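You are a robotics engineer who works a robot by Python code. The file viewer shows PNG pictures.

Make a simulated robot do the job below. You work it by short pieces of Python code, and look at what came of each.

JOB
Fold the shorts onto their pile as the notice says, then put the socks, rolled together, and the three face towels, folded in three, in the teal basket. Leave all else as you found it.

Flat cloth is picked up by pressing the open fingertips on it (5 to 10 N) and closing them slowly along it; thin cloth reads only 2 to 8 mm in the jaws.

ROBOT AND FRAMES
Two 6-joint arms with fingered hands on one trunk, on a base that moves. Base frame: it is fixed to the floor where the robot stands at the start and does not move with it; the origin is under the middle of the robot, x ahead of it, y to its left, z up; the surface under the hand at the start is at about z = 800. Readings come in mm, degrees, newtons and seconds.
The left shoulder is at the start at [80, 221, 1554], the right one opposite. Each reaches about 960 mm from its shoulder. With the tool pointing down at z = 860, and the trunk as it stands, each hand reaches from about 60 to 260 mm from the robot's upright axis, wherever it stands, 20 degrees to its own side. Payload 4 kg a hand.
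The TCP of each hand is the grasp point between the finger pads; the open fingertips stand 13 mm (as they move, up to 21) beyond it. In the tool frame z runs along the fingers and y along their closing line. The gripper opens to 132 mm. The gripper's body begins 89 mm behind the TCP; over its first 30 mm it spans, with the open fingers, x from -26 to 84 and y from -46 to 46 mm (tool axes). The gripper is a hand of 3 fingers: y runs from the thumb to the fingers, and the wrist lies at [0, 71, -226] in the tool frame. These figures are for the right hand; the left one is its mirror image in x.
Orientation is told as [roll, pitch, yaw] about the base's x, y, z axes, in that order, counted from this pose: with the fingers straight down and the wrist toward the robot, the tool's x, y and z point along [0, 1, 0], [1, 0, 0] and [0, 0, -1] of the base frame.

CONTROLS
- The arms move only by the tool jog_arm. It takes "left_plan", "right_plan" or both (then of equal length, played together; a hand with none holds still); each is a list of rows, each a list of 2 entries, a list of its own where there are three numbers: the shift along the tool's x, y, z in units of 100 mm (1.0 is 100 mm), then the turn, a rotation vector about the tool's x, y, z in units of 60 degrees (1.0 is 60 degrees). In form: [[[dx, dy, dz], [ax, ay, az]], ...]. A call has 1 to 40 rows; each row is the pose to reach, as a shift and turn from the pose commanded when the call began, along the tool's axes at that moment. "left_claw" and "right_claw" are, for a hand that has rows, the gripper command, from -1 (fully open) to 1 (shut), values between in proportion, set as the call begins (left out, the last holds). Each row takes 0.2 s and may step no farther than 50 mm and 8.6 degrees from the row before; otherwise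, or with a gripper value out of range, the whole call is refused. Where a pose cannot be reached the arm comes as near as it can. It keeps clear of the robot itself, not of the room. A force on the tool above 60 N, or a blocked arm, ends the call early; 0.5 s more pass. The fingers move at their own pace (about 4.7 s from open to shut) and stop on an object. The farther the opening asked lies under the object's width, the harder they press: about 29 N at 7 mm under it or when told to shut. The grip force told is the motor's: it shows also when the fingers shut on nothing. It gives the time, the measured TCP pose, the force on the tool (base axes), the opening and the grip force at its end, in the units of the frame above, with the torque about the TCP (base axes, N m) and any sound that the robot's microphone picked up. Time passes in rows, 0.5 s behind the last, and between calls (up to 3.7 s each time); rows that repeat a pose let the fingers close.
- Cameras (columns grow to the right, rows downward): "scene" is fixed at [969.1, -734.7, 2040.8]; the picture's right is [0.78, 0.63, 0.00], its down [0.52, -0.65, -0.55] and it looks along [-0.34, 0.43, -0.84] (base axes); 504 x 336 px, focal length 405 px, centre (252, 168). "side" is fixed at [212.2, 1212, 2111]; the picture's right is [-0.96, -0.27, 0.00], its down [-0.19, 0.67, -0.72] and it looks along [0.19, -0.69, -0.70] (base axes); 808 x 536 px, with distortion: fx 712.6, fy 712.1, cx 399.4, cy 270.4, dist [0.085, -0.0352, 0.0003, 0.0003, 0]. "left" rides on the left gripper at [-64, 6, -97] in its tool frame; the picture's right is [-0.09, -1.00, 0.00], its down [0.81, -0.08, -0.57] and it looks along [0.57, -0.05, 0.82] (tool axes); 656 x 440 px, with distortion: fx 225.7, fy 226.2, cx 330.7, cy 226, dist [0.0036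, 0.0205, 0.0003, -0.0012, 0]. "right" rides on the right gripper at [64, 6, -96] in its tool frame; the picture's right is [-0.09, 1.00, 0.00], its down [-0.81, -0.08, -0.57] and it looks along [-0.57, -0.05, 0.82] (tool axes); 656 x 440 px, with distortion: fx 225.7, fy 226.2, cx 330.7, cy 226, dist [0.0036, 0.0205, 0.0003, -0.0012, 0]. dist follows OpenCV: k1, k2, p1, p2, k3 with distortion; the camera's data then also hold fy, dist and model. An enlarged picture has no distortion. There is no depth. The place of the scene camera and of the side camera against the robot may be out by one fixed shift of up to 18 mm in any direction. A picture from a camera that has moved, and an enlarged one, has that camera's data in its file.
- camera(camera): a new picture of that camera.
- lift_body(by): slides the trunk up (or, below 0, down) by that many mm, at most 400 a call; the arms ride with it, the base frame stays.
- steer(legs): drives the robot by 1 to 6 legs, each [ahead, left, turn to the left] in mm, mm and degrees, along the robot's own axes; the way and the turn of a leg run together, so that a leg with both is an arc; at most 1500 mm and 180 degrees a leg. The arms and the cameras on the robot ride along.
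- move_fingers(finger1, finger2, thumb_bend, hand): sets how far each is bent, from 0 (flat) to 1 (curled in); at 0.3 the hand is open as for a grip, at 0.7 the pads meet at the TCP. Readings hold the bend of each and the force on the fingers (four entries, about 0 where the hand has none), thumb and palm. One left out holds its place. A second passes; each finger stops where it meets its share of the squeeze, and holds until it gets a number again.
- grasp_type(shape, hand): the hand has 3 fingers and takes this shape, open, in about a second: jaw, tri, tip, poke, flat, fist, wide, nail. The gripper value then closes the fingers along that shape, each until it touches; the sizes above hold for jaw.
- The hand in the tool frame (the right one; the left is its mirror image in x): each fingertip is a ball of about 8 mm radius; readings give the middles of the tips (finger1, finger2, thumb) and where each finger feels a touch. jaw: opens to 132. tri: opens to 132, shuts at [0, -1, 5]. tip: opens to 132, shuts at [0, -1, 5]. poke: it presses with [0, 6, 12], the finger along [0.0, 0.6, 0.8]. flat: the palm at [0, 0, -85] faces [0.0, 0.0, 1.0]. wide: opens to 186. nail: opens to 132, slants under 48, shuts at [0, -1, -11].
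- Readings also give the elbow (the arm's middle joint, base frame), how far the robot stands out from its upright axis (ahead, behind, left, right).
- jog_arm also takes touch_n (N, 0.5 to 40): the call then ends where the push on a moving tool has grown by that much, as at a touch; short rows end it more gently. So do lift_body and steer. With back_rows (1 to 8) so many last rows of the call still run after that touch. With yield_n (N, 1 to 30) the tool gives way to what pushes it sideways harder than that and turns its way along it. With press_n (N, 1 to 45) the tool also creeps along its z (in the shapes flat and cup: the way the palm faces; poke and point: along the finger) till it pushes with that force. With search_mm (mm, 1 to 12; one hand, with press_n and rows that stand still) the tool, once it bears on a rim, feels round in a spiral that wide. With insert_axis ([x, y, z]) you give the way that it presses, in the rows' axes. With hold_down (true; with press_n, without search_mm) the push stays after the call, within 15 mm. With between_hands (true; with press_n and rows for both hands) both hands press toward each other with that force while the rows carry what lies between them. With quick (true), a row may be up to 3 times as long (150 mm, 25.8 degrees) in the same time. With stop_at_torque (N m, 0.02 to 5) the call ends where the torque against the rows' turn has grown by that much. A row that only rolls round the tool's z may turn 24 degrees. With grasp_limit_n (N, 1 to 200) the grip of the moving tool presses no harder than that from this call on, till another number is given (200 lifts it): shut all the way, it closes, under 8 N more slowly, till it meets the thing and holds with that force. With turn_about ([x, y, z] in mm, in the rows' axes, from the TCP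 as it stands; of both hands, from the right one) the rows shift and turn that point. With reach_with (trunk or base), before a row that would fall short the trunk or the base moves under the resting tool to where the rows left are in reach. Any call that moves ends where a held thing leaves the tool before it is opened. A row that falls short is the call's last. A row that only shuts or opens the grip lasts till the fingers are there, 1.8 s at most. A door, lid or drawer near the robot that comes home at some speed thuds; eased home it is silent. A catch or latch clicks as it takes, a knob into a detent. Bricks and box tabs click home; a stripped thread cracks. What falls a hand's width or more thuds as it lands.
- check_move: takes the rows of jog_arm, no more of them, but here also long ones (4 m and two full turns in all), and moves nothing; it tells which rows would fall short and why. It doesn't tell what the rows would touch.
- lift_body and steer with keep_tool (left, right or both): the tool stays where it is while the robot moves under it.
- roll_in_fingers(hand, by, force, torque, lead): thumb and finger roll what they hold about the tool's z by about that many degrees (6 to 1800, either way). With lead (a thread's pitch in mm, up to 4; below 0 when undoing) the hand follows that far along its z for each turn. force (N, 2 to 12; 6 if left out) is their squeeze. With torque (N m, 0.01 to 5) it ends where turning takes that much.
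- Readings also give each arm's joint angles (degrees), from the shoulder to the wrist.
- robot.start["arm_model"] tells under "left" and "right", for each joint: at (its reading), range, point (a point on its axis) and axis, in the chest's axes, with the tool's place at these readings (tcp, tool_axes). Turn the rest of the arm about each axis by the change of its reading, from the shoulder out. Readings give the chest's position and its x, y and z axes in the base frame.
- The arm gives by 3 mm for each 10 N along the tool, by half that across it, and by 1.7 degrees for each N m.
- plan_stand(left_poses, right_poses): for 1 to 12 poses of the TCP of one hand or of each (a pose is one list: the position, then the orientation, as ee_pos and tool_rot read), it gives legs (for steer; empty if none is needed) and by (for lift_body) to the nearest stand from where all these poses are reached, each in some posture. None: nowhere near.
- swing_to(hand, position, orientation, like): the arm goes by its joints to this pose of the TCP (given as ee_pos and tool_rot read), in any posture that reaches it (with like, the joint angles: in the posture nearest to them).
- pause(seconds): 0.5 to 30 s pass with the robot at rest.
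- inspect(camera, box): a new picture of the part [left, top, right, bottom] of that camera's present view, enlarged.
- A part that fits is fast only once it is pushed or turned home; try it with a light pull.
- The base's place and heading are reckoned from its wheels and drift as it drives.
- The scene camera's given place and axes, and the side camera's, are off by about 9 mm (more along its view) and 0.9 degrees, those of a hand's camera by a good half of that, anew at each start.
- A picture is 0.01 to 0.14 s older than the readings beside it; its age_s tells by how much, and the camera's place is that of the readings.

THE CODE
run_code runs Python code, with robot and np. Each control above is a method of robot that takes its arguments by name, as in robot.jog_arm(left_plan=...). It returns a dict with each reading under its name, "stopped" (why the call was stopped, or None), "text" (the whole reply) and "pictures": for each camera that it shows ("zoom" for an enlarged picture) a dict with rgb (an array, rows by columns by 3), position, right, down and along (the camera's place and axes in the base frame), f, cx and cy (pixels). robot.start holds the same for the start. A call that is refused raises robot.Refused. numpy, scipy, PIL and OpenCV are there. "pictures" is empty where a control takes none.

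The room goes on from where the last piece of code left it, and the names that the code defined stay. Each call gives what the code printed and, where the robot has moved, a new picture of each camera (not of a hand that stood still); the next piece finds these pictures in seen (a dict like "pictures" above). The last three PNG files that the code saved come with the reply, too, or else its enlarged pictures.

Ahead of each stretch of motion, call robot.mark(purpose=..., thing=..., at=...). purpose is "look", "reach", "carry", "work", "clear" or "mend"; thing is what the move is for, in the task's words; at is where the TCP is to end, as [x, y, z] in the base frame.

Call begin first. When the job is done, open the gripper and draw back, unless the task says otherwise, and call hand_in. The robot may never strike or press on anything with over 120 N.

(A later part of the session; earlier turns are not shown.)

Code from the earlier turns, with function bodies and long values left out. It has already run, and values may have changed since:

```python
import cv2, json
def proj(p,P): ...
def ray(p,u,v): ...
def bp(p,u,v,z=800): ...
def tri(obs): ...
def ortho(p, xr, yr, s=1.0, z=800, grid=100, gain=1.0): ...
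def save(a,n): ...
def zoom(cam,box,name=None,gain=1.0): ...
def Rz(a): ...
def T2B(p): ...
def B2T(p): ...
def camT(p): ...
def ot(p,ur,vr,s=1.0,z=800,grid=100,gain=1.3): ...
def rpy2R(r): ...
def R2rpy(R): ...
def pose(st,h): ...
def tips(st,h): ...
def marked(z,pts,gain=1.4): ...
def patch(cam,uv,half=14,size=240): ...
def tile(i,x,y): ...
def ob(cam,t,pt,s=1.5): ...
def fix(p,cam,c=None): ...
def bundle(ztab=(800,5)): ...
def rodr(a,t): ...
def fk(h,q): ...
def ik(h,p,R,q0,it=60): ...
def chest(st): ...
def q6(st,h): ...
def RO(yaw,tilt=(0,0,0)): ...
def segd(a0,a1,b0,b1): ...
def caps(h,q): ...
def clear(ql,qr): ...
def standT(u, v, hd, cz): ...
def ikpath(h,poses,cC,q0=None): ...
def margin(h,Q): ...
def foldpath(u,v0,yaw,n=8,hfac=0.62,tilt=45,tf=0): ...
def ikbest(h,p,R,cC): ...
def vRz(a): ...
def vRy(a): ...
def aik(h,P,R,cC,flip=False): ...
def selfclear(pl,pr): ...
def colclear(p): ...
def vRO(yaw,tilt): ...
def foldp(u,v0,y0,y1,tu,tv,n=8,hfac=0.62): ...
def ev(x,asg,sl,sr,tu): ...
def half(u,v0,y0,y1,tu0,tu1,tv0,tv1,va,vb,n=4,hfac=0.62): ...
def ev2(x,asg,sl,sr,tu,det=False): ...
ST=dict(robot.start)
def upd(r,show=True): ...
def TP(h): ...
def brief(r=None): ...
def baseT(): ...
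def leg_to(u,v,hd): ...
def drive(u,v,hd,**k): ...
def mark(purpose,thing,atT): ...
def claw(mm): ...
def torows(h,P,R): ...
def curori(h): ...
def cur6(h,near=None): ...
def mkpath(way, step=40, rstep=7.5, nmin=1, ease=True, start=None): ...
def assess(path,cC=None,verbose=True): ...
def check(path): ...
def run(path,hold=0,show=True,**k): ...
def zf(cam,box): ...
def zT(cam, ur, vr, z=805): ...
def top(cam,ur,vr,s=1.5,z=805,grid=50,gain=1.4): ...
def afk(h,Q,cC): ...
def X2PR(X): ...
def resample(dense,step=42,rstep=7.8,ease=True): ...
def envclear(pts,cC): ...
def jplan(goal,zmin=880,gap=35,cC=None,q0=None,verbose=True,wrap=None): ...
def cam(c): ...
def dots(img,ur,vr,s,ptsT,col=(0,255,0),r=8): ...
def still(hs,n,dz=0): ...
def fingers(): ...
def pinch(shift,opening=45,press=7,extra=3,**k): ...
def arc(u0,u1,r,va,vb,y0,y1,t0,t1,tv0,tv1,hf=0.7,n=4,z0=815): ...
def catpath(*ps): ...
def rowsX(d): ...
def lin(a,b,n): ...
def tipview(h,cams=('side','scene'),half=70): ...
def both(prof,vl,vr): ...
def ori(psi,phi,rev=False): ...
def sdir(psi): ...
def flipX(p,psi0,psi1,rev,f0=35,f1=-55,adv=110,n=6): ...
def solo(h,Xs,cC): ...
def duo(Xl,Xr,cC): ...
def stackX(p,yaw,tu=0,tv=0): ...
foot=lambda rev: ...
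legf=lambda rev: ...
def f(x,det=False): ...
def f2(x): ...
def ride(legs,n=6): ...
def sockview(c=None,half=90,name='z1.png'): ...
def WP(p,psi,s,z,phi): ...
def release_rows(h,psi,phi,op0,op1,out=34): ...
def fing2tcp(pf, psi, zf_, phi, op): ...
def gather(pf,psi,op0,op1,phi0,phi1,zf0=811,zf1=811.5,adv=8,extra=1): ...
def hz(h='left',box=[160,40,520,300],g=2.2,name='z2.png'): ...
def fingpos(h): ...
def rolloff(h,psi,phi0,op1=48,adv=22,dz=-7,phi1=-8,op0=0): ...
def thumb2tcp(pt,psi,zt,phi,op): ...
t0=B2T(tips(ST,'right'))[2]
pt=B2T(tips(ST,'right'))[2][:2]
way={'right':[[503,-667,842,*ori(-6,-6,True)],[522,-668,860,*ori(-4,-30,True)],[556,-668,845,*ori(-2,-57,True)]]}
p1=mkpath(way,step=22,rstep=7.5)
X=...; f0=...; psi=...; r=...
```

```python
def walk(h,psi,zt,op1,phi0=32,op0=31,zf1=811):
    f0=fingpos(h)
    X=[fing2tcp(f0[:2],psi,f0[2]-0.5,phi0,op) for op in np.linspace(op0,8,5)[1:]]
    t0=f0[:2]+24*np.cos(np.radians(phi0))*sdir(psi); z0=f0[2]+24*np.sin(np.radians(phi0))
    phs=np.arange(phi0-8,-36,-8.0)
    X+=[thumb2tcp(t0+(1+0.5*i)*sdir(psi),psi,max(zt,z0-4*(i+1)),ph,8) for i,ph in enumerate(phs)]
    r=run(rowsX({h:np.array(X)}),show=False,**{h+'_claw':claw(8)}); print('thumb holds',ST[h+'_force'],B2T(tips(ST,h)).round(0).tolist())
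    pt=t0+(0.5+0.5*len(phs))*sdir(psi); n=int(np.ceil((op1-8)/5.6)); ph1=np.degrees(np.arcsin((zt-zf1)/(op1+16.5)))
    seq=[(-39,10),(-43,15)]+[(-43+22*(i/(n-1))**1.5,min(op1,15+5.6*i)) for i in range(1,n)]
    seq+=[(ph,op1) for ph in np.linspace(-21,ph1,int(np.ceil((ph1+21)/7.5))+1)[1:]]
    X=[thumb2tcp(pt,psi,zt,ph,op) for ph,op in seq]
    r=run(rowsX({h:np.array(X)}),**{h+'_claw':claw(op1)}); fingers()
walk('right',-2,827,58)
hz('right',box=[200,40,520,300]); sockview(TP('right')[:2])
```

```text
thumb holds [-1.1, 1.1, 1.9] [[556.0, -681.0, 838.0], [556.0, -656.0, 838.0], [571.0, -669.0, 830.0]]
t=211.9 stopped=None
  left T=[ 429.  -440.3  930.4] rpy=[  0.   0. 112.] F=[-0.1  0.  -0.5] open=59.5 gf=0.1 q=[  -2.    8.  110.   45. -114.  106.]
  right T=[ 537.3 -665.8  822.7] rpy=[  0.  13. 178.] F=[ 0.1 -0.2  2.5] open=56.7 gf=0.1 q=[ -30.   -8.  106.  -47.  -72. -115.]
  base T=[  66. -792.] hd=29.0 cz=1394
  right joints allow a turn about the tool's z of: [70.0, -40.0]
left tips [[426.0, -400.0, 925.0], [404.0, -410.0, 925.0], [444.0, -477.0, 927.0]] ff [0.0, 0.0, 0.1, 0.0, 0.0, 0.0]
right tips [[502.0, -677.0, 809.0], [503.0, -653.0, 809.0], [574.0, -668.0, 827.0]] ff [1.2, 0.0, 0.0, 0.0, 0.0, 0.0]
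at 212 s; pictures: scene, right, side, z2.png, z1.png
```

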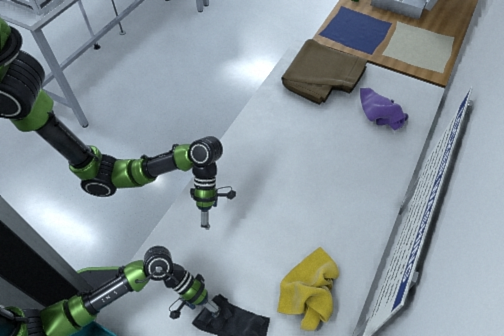

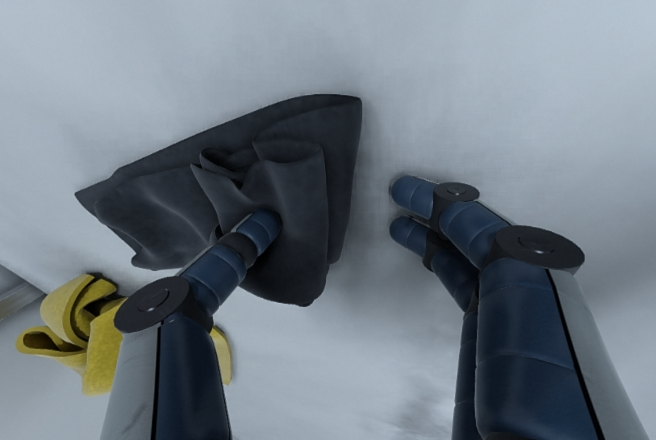

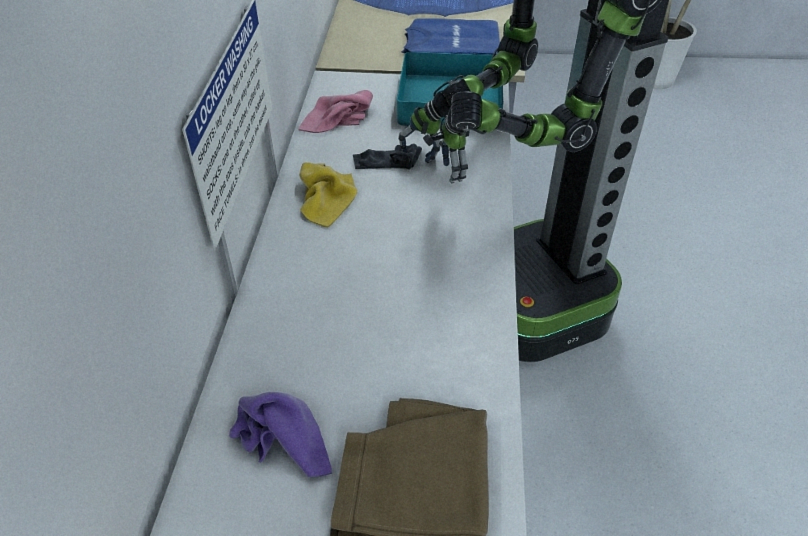

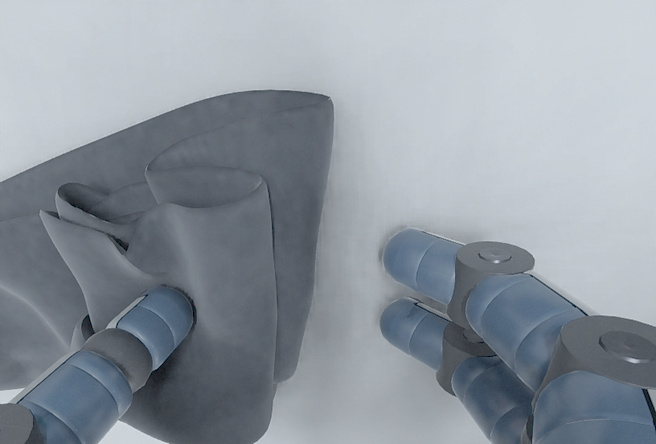

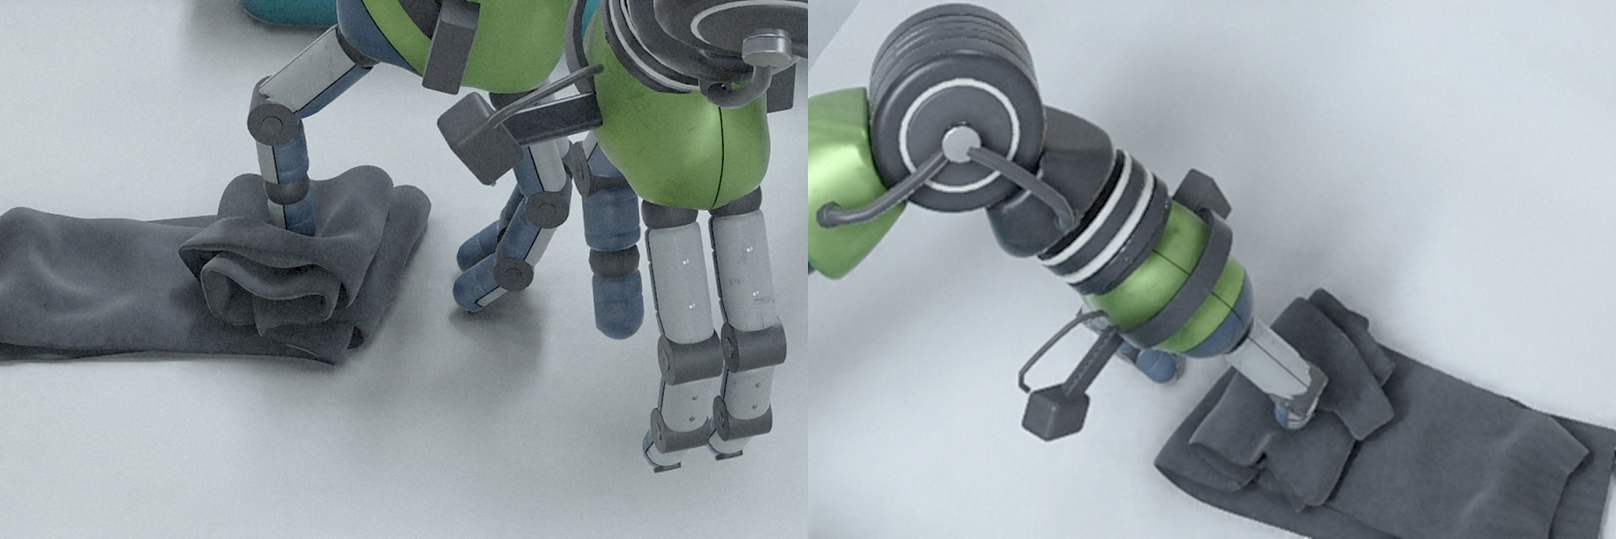

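```python
pt=B2T(tips(ST,'right'))[2][:2]; psi=-2
X=[thumb2tcp(pt+s*sdir(psi),ps,zt,ph,57) for s,ps,zt,ph in [(-3,-2,830,8),(-12,-2,833,4),(-26,-3,836,3),(-42,-4,838,3),(-58,-6,840,3),(-70,-8,848,2),(-70,-12,868,0),(-55,-16,885,-4),(-35,-20,890,-9)]]
p1=rowsX({'right':np.array(X)}); assess(p1)
mark('mend','socks',X[-1][:3]); r=run(p1); hz('right',box=[100,20,520,300]); sockview((530,-665),110)
save(np.hstack([top(c,(400,740),(-780,-560),2.6,z=812,grid=20,gain=1.8) for c in ['scene','side']]),'o1.png')
```

```text
rows 9 arm gap 100 at 6; right margins [ 72.  59.  32. 123.  12.  49.] col 94; 
t=214.8 stopped=None
  left T=[ 428.8 -440.3  930.4] rpy=[  0.   0. 112.] F=[-0.5 -0.5 -0.6] open=59.5 gf=0.0 q=[  -2.    8.  110.   45. -114.  106.]
  right T=[ 504.7 -654.4  899. ] rpy=[  0.  -9. 160.] F=[-0.9 -0.   0.1] open=57.7 gf=0.2 q=[ -25.    2.  113.  -31. -104. -117.]
  base T=[  66. -792.] hd=29.0 cz=1394
  right joints allow a turn about the tool's z of: [20.0, -60.0]
at 215 s; pictures: scene, right, side, z2.png, z1.png, o1.png
```

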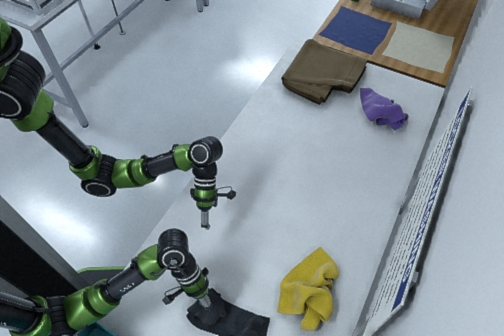

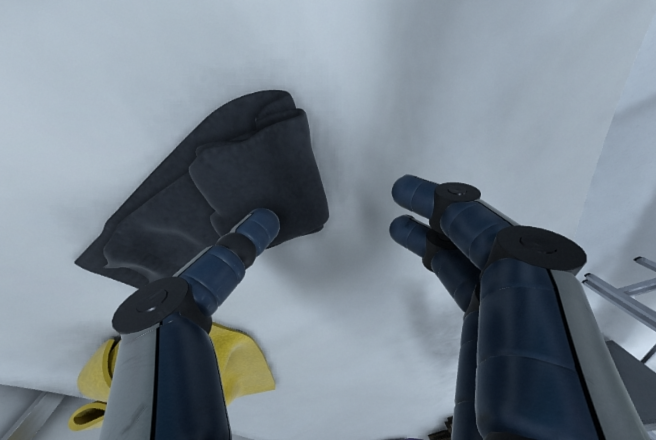

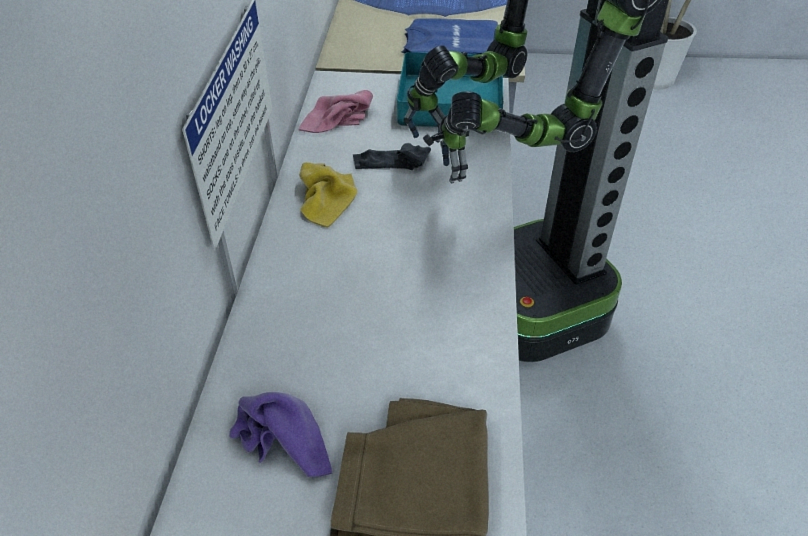

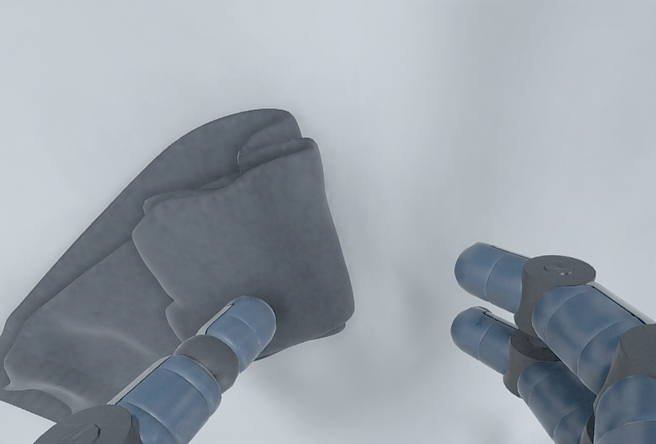

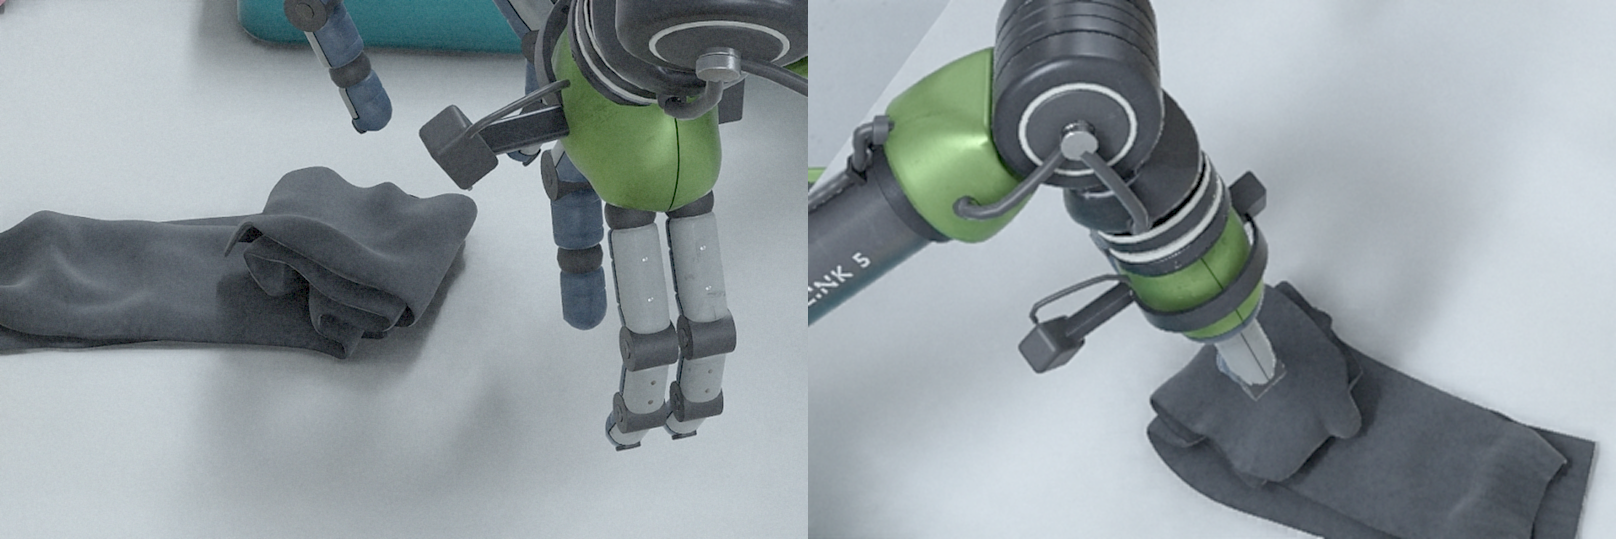

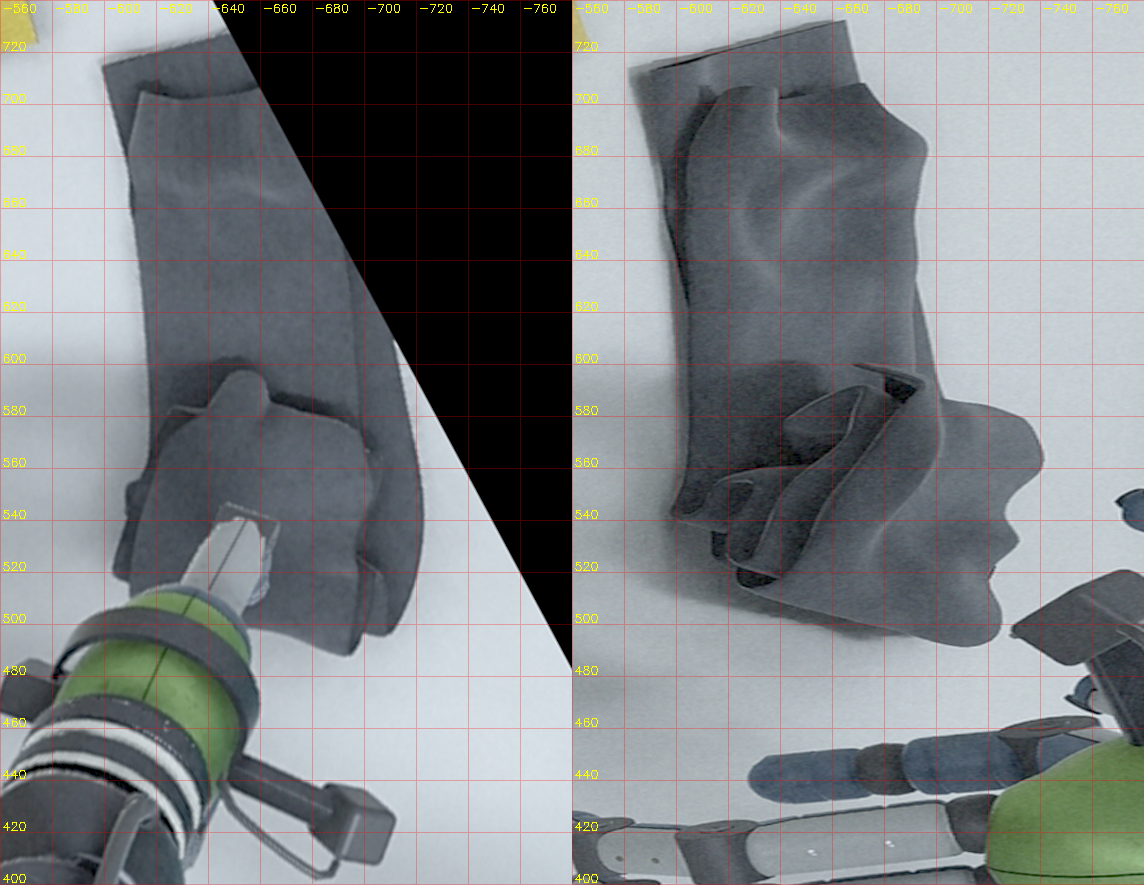

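```python
zs=zT('side',(490,620),(-700,-610),[800,860]); zc=zT('scene',(490,620),(-700,-610),[800,860]); zh=zf('right',[170,70,350,260])
g_=lambda a,g=2.0:(255*(a/255.)**(1/g)).astype(np.uint8)
save(g_(zs['rgb']),'z1.png'); save(cv2.resize(g_(zc['rgb']),None,fx=1.6,fy=1.6,interpolation=cv2.INTER_CUBIC),'z2.png'); save(g_(zh['rgb'],2.4),'z3.png')
for ps in [-10,-30,-45]:
    for P in [(575,-655,850),(520,-640,930),(470,-615,880),(480,-625,840)]:
        print(ps,P,[aik('right',*X2PR([*P,*ori(ps,ph,True)]),chest(ST))[1].min().round() for ph in [0,-25,-50]])
```

```text
-10 (575, -655, 850) [np.float64(32.0), np.float64(21.0), np.float64(14.0)]
-10 (520, -640, 930) [np.float64(16.0), np.float64(6.0), np.float64(-1.0)]
-10 (470, -615, 880) [np.float64(18.0), np.float64(12.0), np.float64(6.0)]
-10 (480, -625, 840) [np.float64(25.0), np.float64(19.0), np.float64(13.0)]
-30 (575, -655, 850) [np.float64(20.0), np.float64(17.0), np.float64(14.0)]
-30 (520, -640, 930) [np.float64(5.0), np.float64(1.0), np.float64(-1.0)]
-30 (470, -615, 880) [np.float64(6.0), np.float64(7.0), np.float64(7.0)]
-30 (480, -625, 840) [np.float64(12.0), np.float64(14.0), np.float64(13.0)]
-45 (575, -655, 850) [np.float64(11.0), np.float64(13.0), np.float64(14.0)]
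-45 (520, -640, 930) [np.float64(-3.0), np.float64(-3.0), np.float64(0.0)]
-45 (470, -615, 880) [np.float64(-3.0), np.float64(3.0), np.float64(8.0)]
-45 (480, -625, 840) [np.float64(3.0), np.float64(9.0), np.float64(14.0)]
at 215 s; pictures: z1.png, z2.png, z3.png
```

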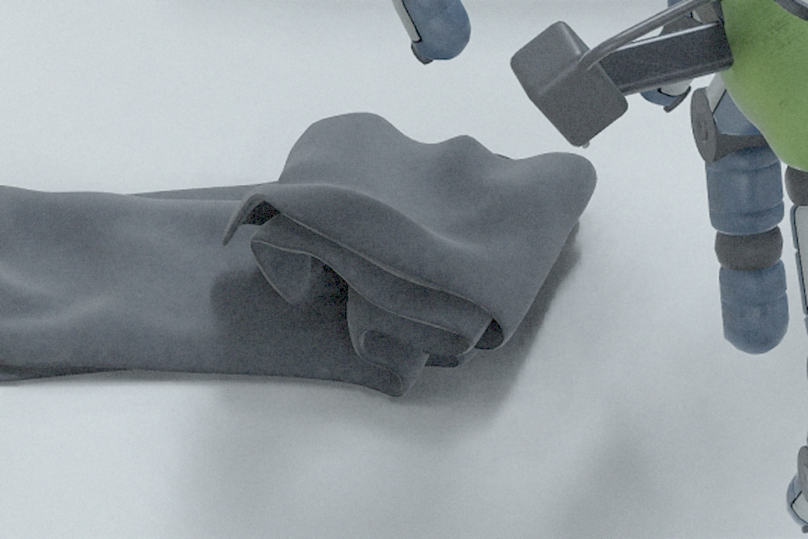

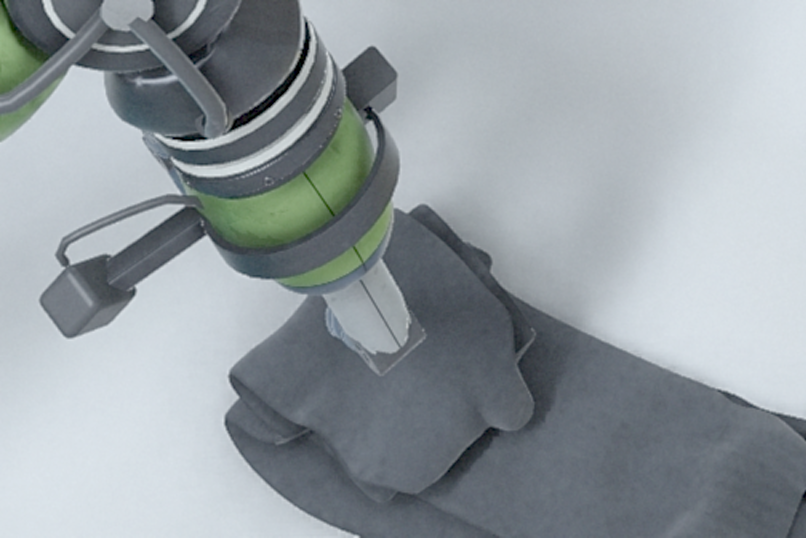

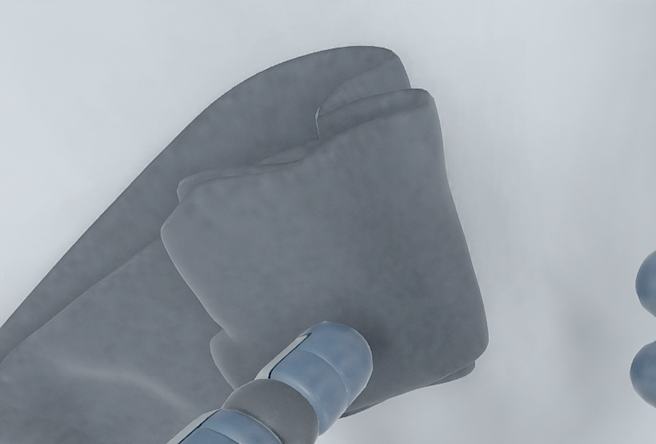

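```python
for n,o in [('A left tip bend',[(zs,243,197),(zc,518/1.6,424/1.6),(zh,212,345)]),('A right front',[(zs,335,120),(zc,420/1.6,490/1.6),(zh,163,232)]),('B left apex',[(zs,252,240),(zc,535/1.6,333/1.6)]),('old nose right',[(zs,592,168),(zc,231/1.6,377/1.6),(zh,428,95)]),('new nose left',[(zs,400,392),(zc,488/1.6,255/1.6)])]:
    X_,e=tri(o); print(n,B2T(X_).round(0),np.round(e,1))
```

```text
A left tip bend [ 596. -663.  832.] [2.6 3.2 1. ]
A right front [ 575. -701.  836.] [6.1 4.3 2.2]
B left apex [ 588. -632.  840.] [0.5 0.5]
old nose right [ 493. -697.  826.] [1.4 0.6 1.4]
new nose left [ 547. -607.  805.] [4.3 4.3]
at 215 s; pictures: none, as the robot has not moved
```

```python
psi=-12; apex=np.array([588,-663.]); 
w1=thumb2tcp(apex+30*sdir(psi),psi,860,-26,44); w2=thumb2tcp(apex+26*sdir(psi),psi,823,-33,44); w3=thumb2tcp(apex-15*sdir(psi),psi,822,-36,44)
pa=mkpath({'right':[w1,w2]},step=22,rstep=7); pb=rowsX({'right':lin(w2,w3,4)})
X=[thumb2tcp(apex-15*sdir(psi),psi,822+5*t,-36-16*t,44-42*t) for t in np.arange(1,9)/8]; X+=[X[-1]]
pc=rowsX({'right':np.array(X)})
assess(catpath(pa,pb,pc)); r=check(catpath(pa,pb,pc))
if 'every row' in r['text']:
    mark('mend','socks',X[-1][:3]); r=run(catpath(pa,pb),right_claw=claw(44)); hz('right',box=[160,40,520,320]); sockview((560,-665),80)
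```

```text
rows 19 arm gap 129 at 0; right margins [ 88.  71.  38. 138.  14.  34.] col 125; 
every row is in reach
right fingertips at the last pose, as now bent (base frame): [[650.0, -560.0, 863.0], [651.0, -536.0, 863.0], [698.0, -550.0, 805.0]]
t=217.4 stopped=None
  left T=[ 428.9 -440.2  930.3] rpy=[  0.   0. 112.] F=[-0.4 -0.5 -0.2] open=59.5 gf=0.0 q=[  -2.    8.  110.   45. -114.  106.]
  right T=[ 551.6 -655.4  843.5] rpy=[ -0. -36. 168.] F=[-1.2  0.6  1.2] open=44.2 gf=0.0 q=[  -7.   13.   88.   -3.  -99. -132.]
  base T=[  66. -792.] hd=29.0 cz=1394
  right joints allow a turn about the tool's z of: [30.0, -40.0]
at 218 s; pictures: scene, right, side, z2.png, z1.png
```

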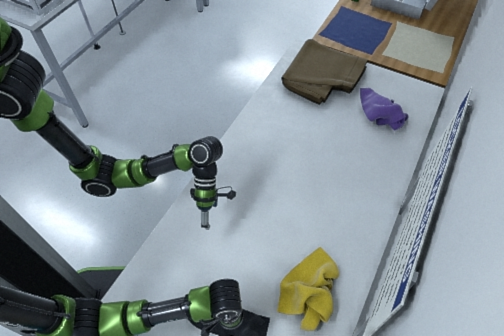

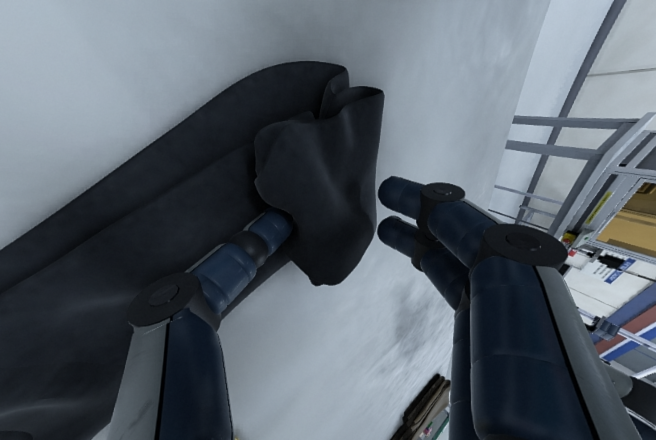

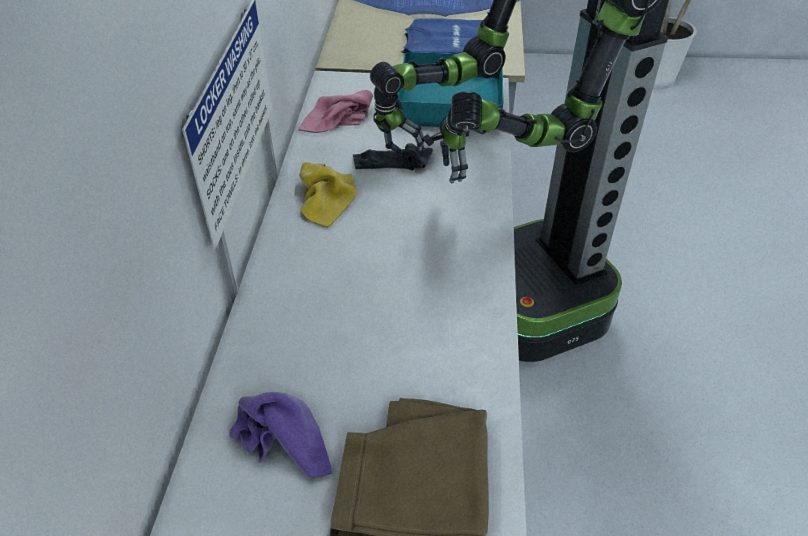

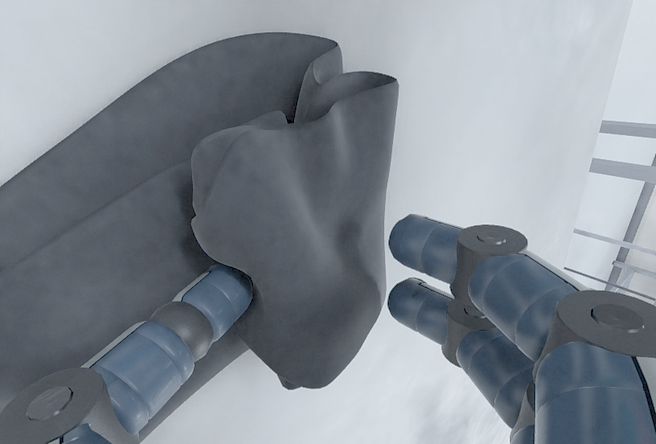

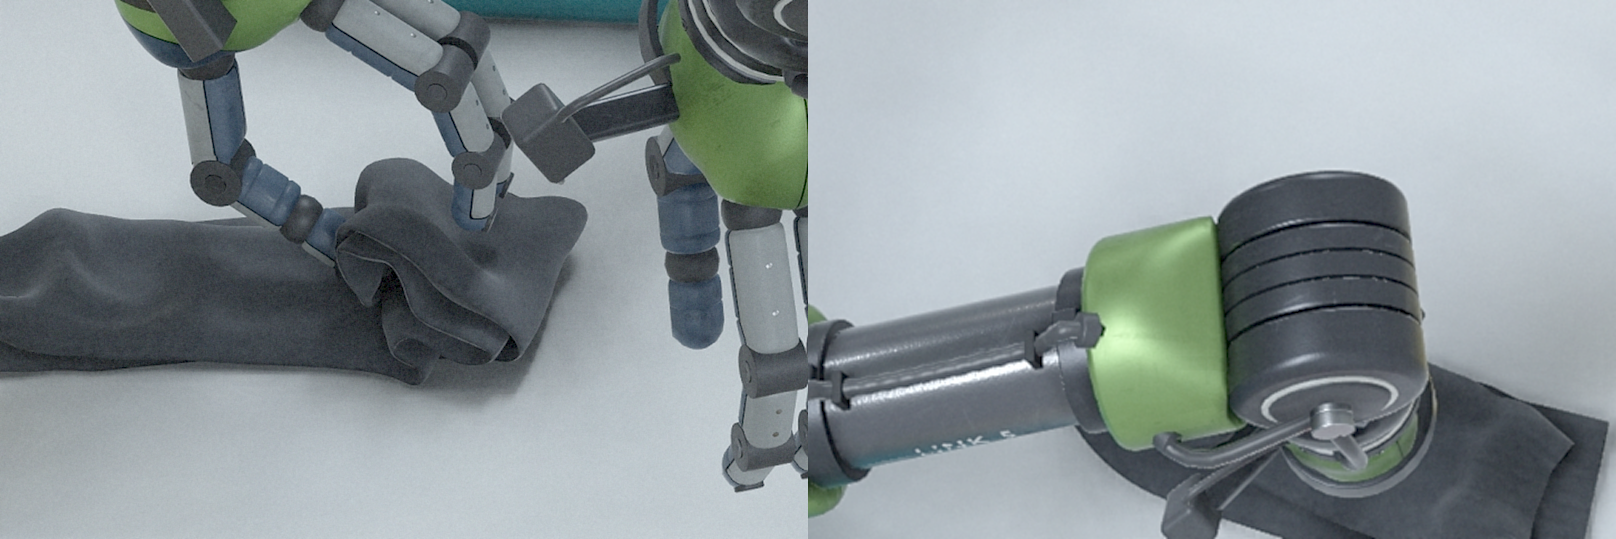

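```python
X=[thumb2tcp(apex-(15+2*t)*sdir(psi),psi,822+7*t,-36-10*t,44-42*t) for t in np.arange(1,9)/8]; X+=[X[-1]]
r=run(rowsX({'right':np.array(X)}),right_claw=1); hz('right',name='z3.png')
way={'right':[[548,-655,870,*ori(-14,-42,True)],[505,-640,900,*ori(-20,-30,True)],[455,-612,895,*ori(-26,-22,True)],[425,-585,872,*ori(-32,-18,True)]]}
p1=mkpath(way,step=22); assess(p1); r=check(p1)
if 'every row' in r['text']:
    r=run(p1); hz('right',box=[60,20,520,340]); sockview((520,-630),130)
```

```text
t=220.0 stopped=None
  left T=[ 428.9 -440.3  930.4] rpy=[  0.   0. 112.] F=[-0.5 -0.4 -0.1] open=59.5 gf=0.0 q=[  -2.    8.  110.   45. -114.  106.]
  right T=[ 567.4 -658.   838.6] rpy=[  0. -46. 168.] F=[-2.1  1.3  2.1] open=0.0 gf=29.0 q=[  -3.   20.   76.    4. -100. -136.]
  base T=[  66. -792.] hd=29.0 cz=1394
  right joints allow a turn about the tool's z of: [40.0, -40.0]
rows 9 arm gap 47 at 8; right margins [ 73.  71.  38. 140.   4.  38.] col 115; 
every row is in reach
right fingertips at the last pose, as now bent (base frame): [[509.0, -510.0, 869.0], [517.0, -487.0, 868.0], [529.0, -505.0, 864.0]]
t=222.5 stopped=None
  left T=[ 428.8 -439.8  930.3] rpy=[  0.   0. 112.] F=[-0.7 -0.4  0.2] open=59.5 gf=0.0 q=[  -2.    8.  110.   45. -114.  106.]
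  right T=[ 425.5 -585.8  871.7] rpy=[ -0. -18. 148.] F=[-0.8 -0.2  1.1] open=0.0 gf=29.4 q=[ -34.    4.  106.  -24. -111.  -94.]
  base T=[  66. -792.] hd=29.0 cz=1394
  right joints allow a turn about the tool's z of: [0.0, -80.0]
at 223 s; pictures: scene, right, side, z3.png, z2.png, z1.png
```

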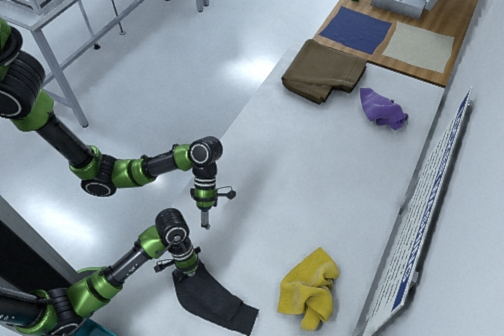

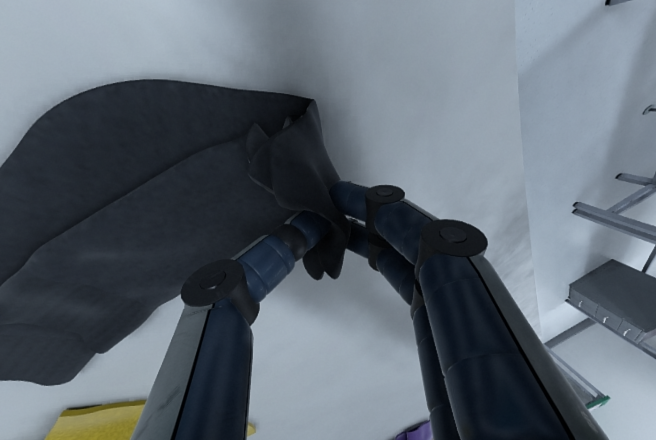

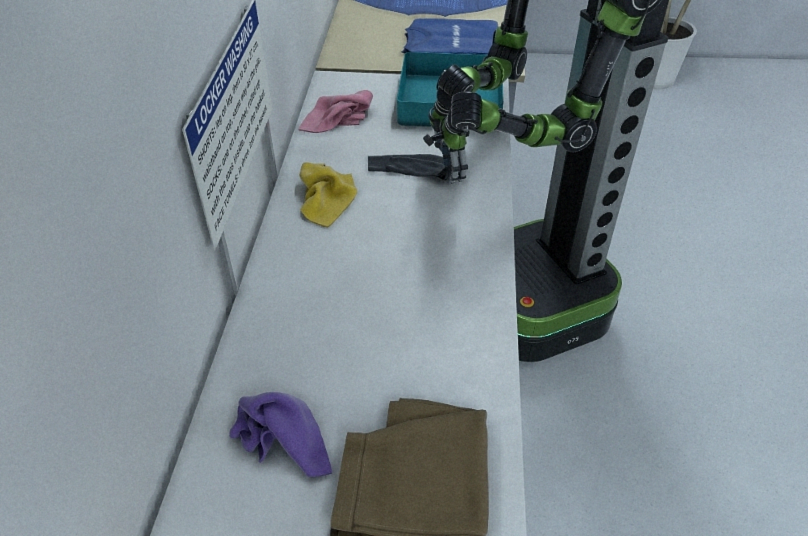

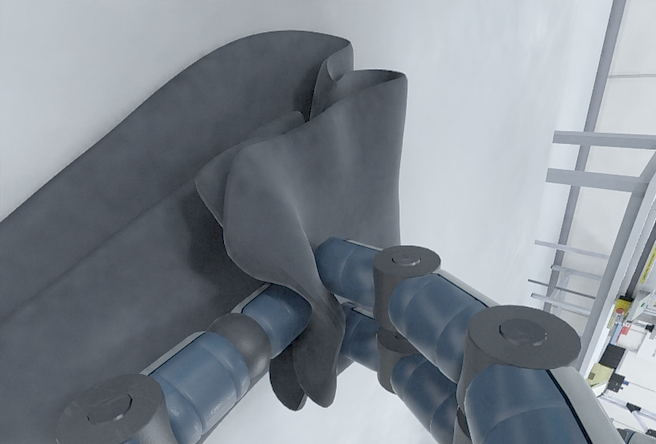

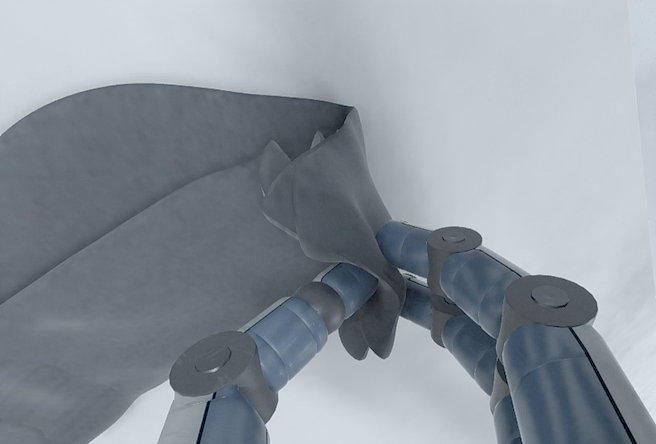

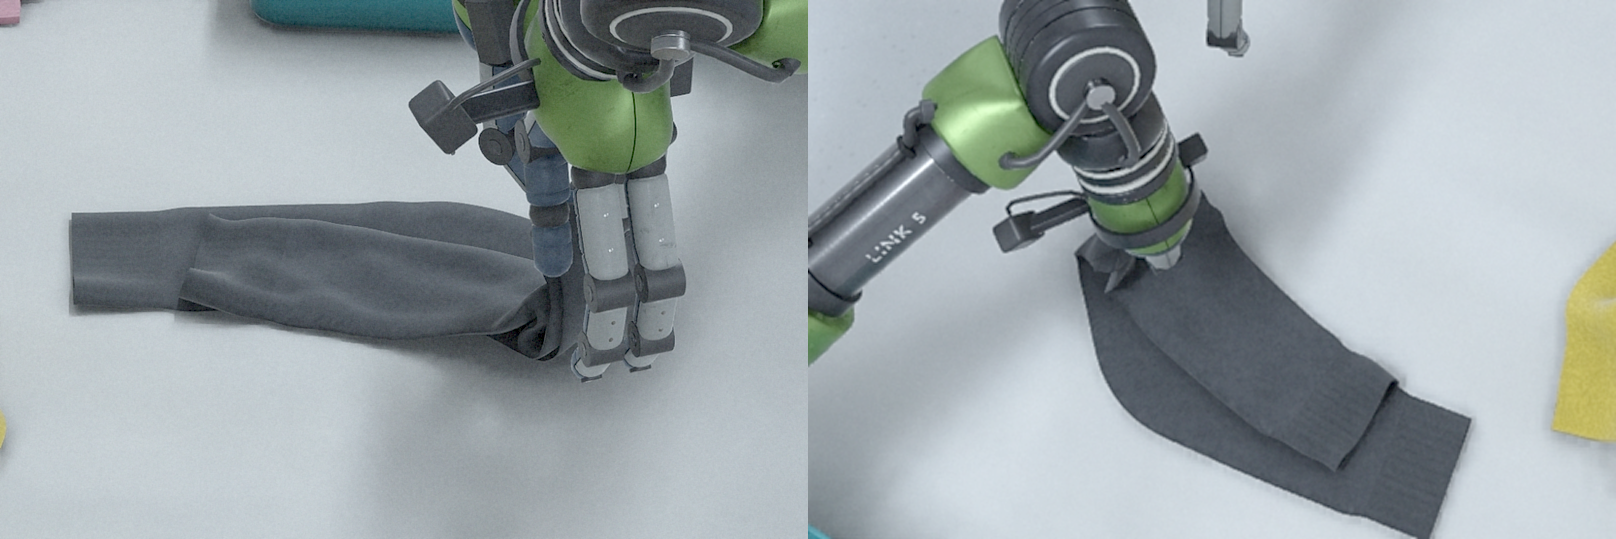

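```python
import inspect as _i
print(TP('right'), TP('left'), baseT())
```

```text
[ 425.5 -585.8  871.7] [ 428.8 -439.8  930.3] [  65.6 -791.9   29. ]
at 223 s; pictures: none, as the robot has not moved
```

```python
sockview((520,-640),190,'z1.png')
a=top('side',(330,760),(-820,-480),2.0,805,50,1.0)
print(type(a))
r=cam('right'); save((255*(r['rgb']/255.)**(1/1.8)).astype(np.uint8),'z3.png')
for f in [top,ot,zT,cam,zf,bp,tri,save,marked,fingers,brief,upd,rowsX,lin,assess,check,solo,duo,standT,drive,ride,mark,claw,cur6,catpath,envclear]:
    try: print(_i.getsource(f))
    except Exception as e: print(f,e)
```

```text
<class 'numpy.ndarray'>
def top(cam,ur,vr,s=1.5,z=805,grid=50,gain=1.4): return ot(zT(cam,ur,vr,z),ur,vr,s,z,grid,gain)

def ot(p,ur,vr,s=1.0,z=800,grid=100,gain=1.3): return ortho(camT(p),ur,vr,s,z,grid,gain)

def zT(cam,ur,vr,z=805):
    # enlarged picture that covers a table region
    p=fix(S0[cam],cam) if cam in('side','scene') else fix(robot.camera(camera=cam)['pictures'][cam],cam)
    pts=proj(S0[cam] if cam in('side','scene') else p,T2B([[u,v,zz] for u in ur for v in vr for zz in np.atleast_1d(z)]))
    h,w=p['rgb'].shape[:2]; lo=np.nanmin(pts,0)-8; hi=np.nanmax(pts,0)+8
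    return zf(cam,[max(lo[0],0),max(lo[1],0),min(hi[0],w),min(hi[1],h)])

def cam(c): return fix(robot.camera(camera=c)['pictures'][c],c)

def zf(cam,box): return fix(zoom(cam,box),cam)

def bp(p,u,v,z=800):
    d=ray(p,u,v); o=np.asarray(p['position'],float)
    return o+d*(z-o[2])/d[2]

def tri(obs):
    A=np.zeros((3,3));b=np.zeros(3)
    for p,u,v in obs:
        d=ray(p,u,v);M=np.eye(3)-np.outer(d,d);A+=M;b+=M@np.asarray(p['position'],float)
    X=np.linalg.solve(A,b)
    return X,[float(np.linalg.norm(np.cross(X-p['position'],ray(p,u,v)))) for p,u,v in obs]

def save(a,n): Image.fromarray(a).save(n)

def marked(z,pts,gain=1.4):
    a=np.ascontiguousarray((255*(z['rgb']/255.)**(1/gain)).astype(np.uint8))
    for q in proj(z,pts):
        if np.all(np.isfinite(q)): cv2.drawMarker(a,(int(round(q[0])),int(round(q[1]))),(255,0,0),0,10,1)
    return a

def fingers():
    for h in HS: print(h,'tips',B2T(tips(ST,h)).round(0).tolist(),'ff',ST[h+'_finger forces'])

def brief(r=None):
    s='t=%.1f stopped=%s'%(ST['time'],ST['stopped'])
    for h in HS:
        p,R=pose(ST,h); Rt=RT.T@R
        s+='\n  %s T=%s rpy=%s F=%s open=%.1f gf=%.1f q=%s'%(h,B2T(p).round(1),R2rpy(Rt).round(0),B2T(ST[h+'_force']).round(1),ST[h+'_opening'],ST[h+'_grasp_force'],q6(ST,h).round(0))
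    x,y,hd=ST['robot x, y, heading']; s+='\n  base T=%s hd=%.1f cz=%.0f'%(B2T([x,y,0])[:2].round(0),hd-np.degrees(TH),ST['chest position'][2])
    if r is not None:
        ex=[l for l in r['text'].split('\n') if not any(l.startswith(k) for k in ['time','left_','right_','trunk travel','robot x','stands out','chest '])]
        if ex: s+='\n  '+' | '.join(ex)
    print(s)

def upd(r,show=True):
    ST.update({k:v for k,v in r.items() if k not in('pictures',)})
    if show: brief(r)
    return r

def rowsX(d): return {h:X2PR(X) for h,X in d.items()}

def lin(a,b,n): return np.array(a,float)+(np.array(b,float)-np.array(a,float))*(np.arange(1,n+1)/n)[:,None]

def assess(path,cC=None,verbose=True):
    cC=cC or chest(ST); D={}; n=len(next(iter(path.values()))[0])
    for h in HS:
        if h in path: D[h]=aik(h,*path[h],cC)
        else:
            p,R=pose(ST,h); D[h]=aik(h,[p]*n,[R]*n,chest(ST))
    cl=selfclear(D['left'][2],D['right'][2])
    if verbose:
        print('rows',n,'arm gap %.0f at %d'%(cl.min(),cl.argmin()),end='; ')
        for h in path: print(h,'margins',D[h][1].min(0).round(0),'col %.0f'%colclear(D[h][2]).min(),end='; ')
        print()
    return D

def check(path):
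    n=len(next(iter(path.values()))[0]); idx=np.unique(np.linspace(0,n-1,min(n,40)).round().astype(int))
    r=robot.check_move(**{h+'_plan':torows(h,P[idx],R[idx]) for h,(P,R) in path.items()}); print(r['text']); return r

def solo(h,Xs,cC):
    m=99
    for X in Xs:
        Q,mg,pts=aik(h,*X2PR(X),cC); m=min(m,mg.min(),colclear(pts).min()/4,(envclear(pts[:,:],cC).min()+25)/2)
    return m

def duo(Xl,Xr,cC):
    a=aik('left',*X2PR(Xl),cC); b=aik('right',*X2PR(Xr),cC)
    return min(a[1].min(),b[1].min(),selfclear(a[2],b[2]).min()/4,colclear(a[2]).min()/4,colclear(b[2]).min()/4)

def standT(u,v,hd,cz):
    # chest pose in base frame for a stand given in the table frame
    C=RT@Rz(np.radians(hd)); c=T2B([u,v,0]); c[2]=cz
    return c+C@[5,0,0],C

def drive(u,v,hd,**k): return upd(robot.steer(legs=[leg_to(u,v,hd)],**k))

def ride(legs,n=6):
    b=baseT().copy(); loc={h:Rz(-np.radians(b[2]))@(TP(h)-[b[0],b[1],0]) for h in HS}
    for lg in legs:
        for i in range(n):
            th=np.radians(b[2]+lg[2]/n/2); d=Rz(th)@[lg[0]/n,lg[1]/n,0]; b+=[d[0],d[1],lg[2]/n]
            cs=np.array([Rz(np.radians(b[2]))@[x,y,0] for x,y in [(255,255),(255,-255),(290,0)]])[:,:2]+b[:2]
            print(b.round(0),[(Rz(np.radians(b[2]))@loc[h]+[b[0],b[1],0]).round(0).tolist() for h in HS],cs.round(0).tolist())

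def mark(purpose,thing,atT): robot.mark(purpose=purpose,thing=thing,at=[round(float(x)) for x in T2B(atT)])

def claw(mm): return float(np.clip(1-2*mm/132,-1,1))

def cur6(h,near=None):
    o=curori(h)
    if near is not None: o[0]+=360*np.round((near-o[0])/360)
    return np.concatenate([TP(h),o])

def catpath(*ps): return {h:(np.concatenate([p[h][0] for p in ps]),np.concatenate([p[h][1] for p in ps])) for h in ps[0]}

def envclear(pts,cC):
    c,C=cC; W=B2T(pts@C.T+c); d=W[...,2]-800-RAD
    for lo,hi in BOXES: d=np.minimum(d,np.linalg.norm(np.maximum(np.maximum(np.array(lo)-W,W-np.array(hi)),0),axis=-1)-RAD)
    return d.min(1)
at 223 s; pictures: z1.png, z3.png
```

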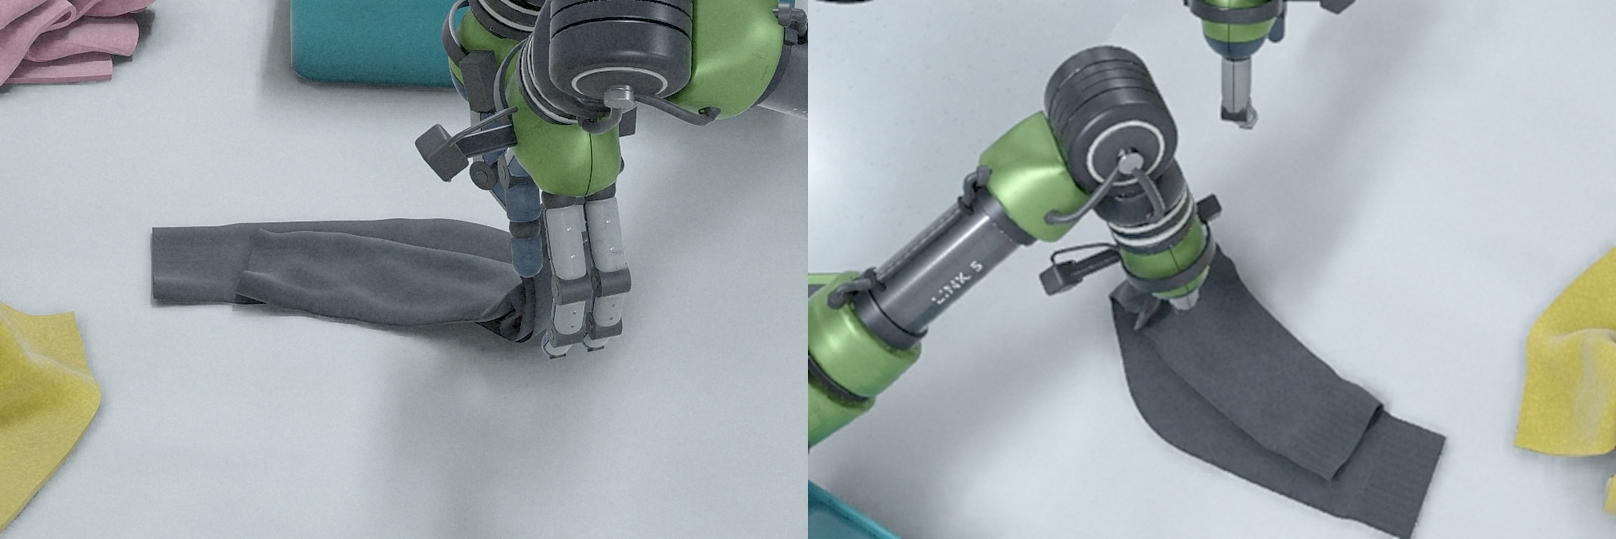

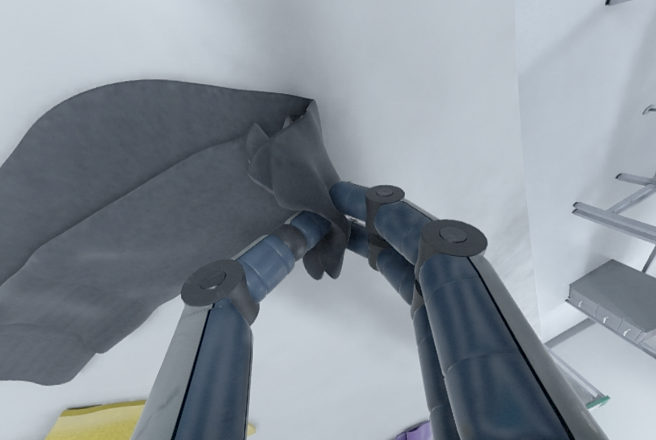

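```python
z=hz('right',[170,50,450,300],2.0,'z1.png')
z=hz('left',[0,0,656,440],1.8,'z2.png')
a=top('scene',(330,760),(-820,-480),2.0,805,50,1.6); b=top('side',(330,760),(-820,-480),2.0,805,50,1.6)
save(np.hstack([a,b]),'z3.png')
print(B2T(tips(ST,'right')).round(0)); brief()
```

```text
[[ 413. -592.  869.]
 [ 425. -572.  868.]
 [ 432. -590.  864.]]
t=222.5 stopped=None
  left T=[ 428.8 -439.8  930.3] rpy=[  0.   0. 112.] F=[-0.7 -0.4  0.2] open=59.5 gf=0.0 q=[  -2.    8.  110.   45. -114.  106.]
  right T=[ 425.5 -585.8  871.7] rpy=[ -0. -18. 148.] F=[-0.8 -0.2  1.1] open=0.0 gf=29.4 q=[ -34.    4.  106.  -24. -111.  -94.]
  base T=[  66. -792.] hd=29.0 cz=1394
at 223 s; pictures: z1.png, z2.png, z3.png
```

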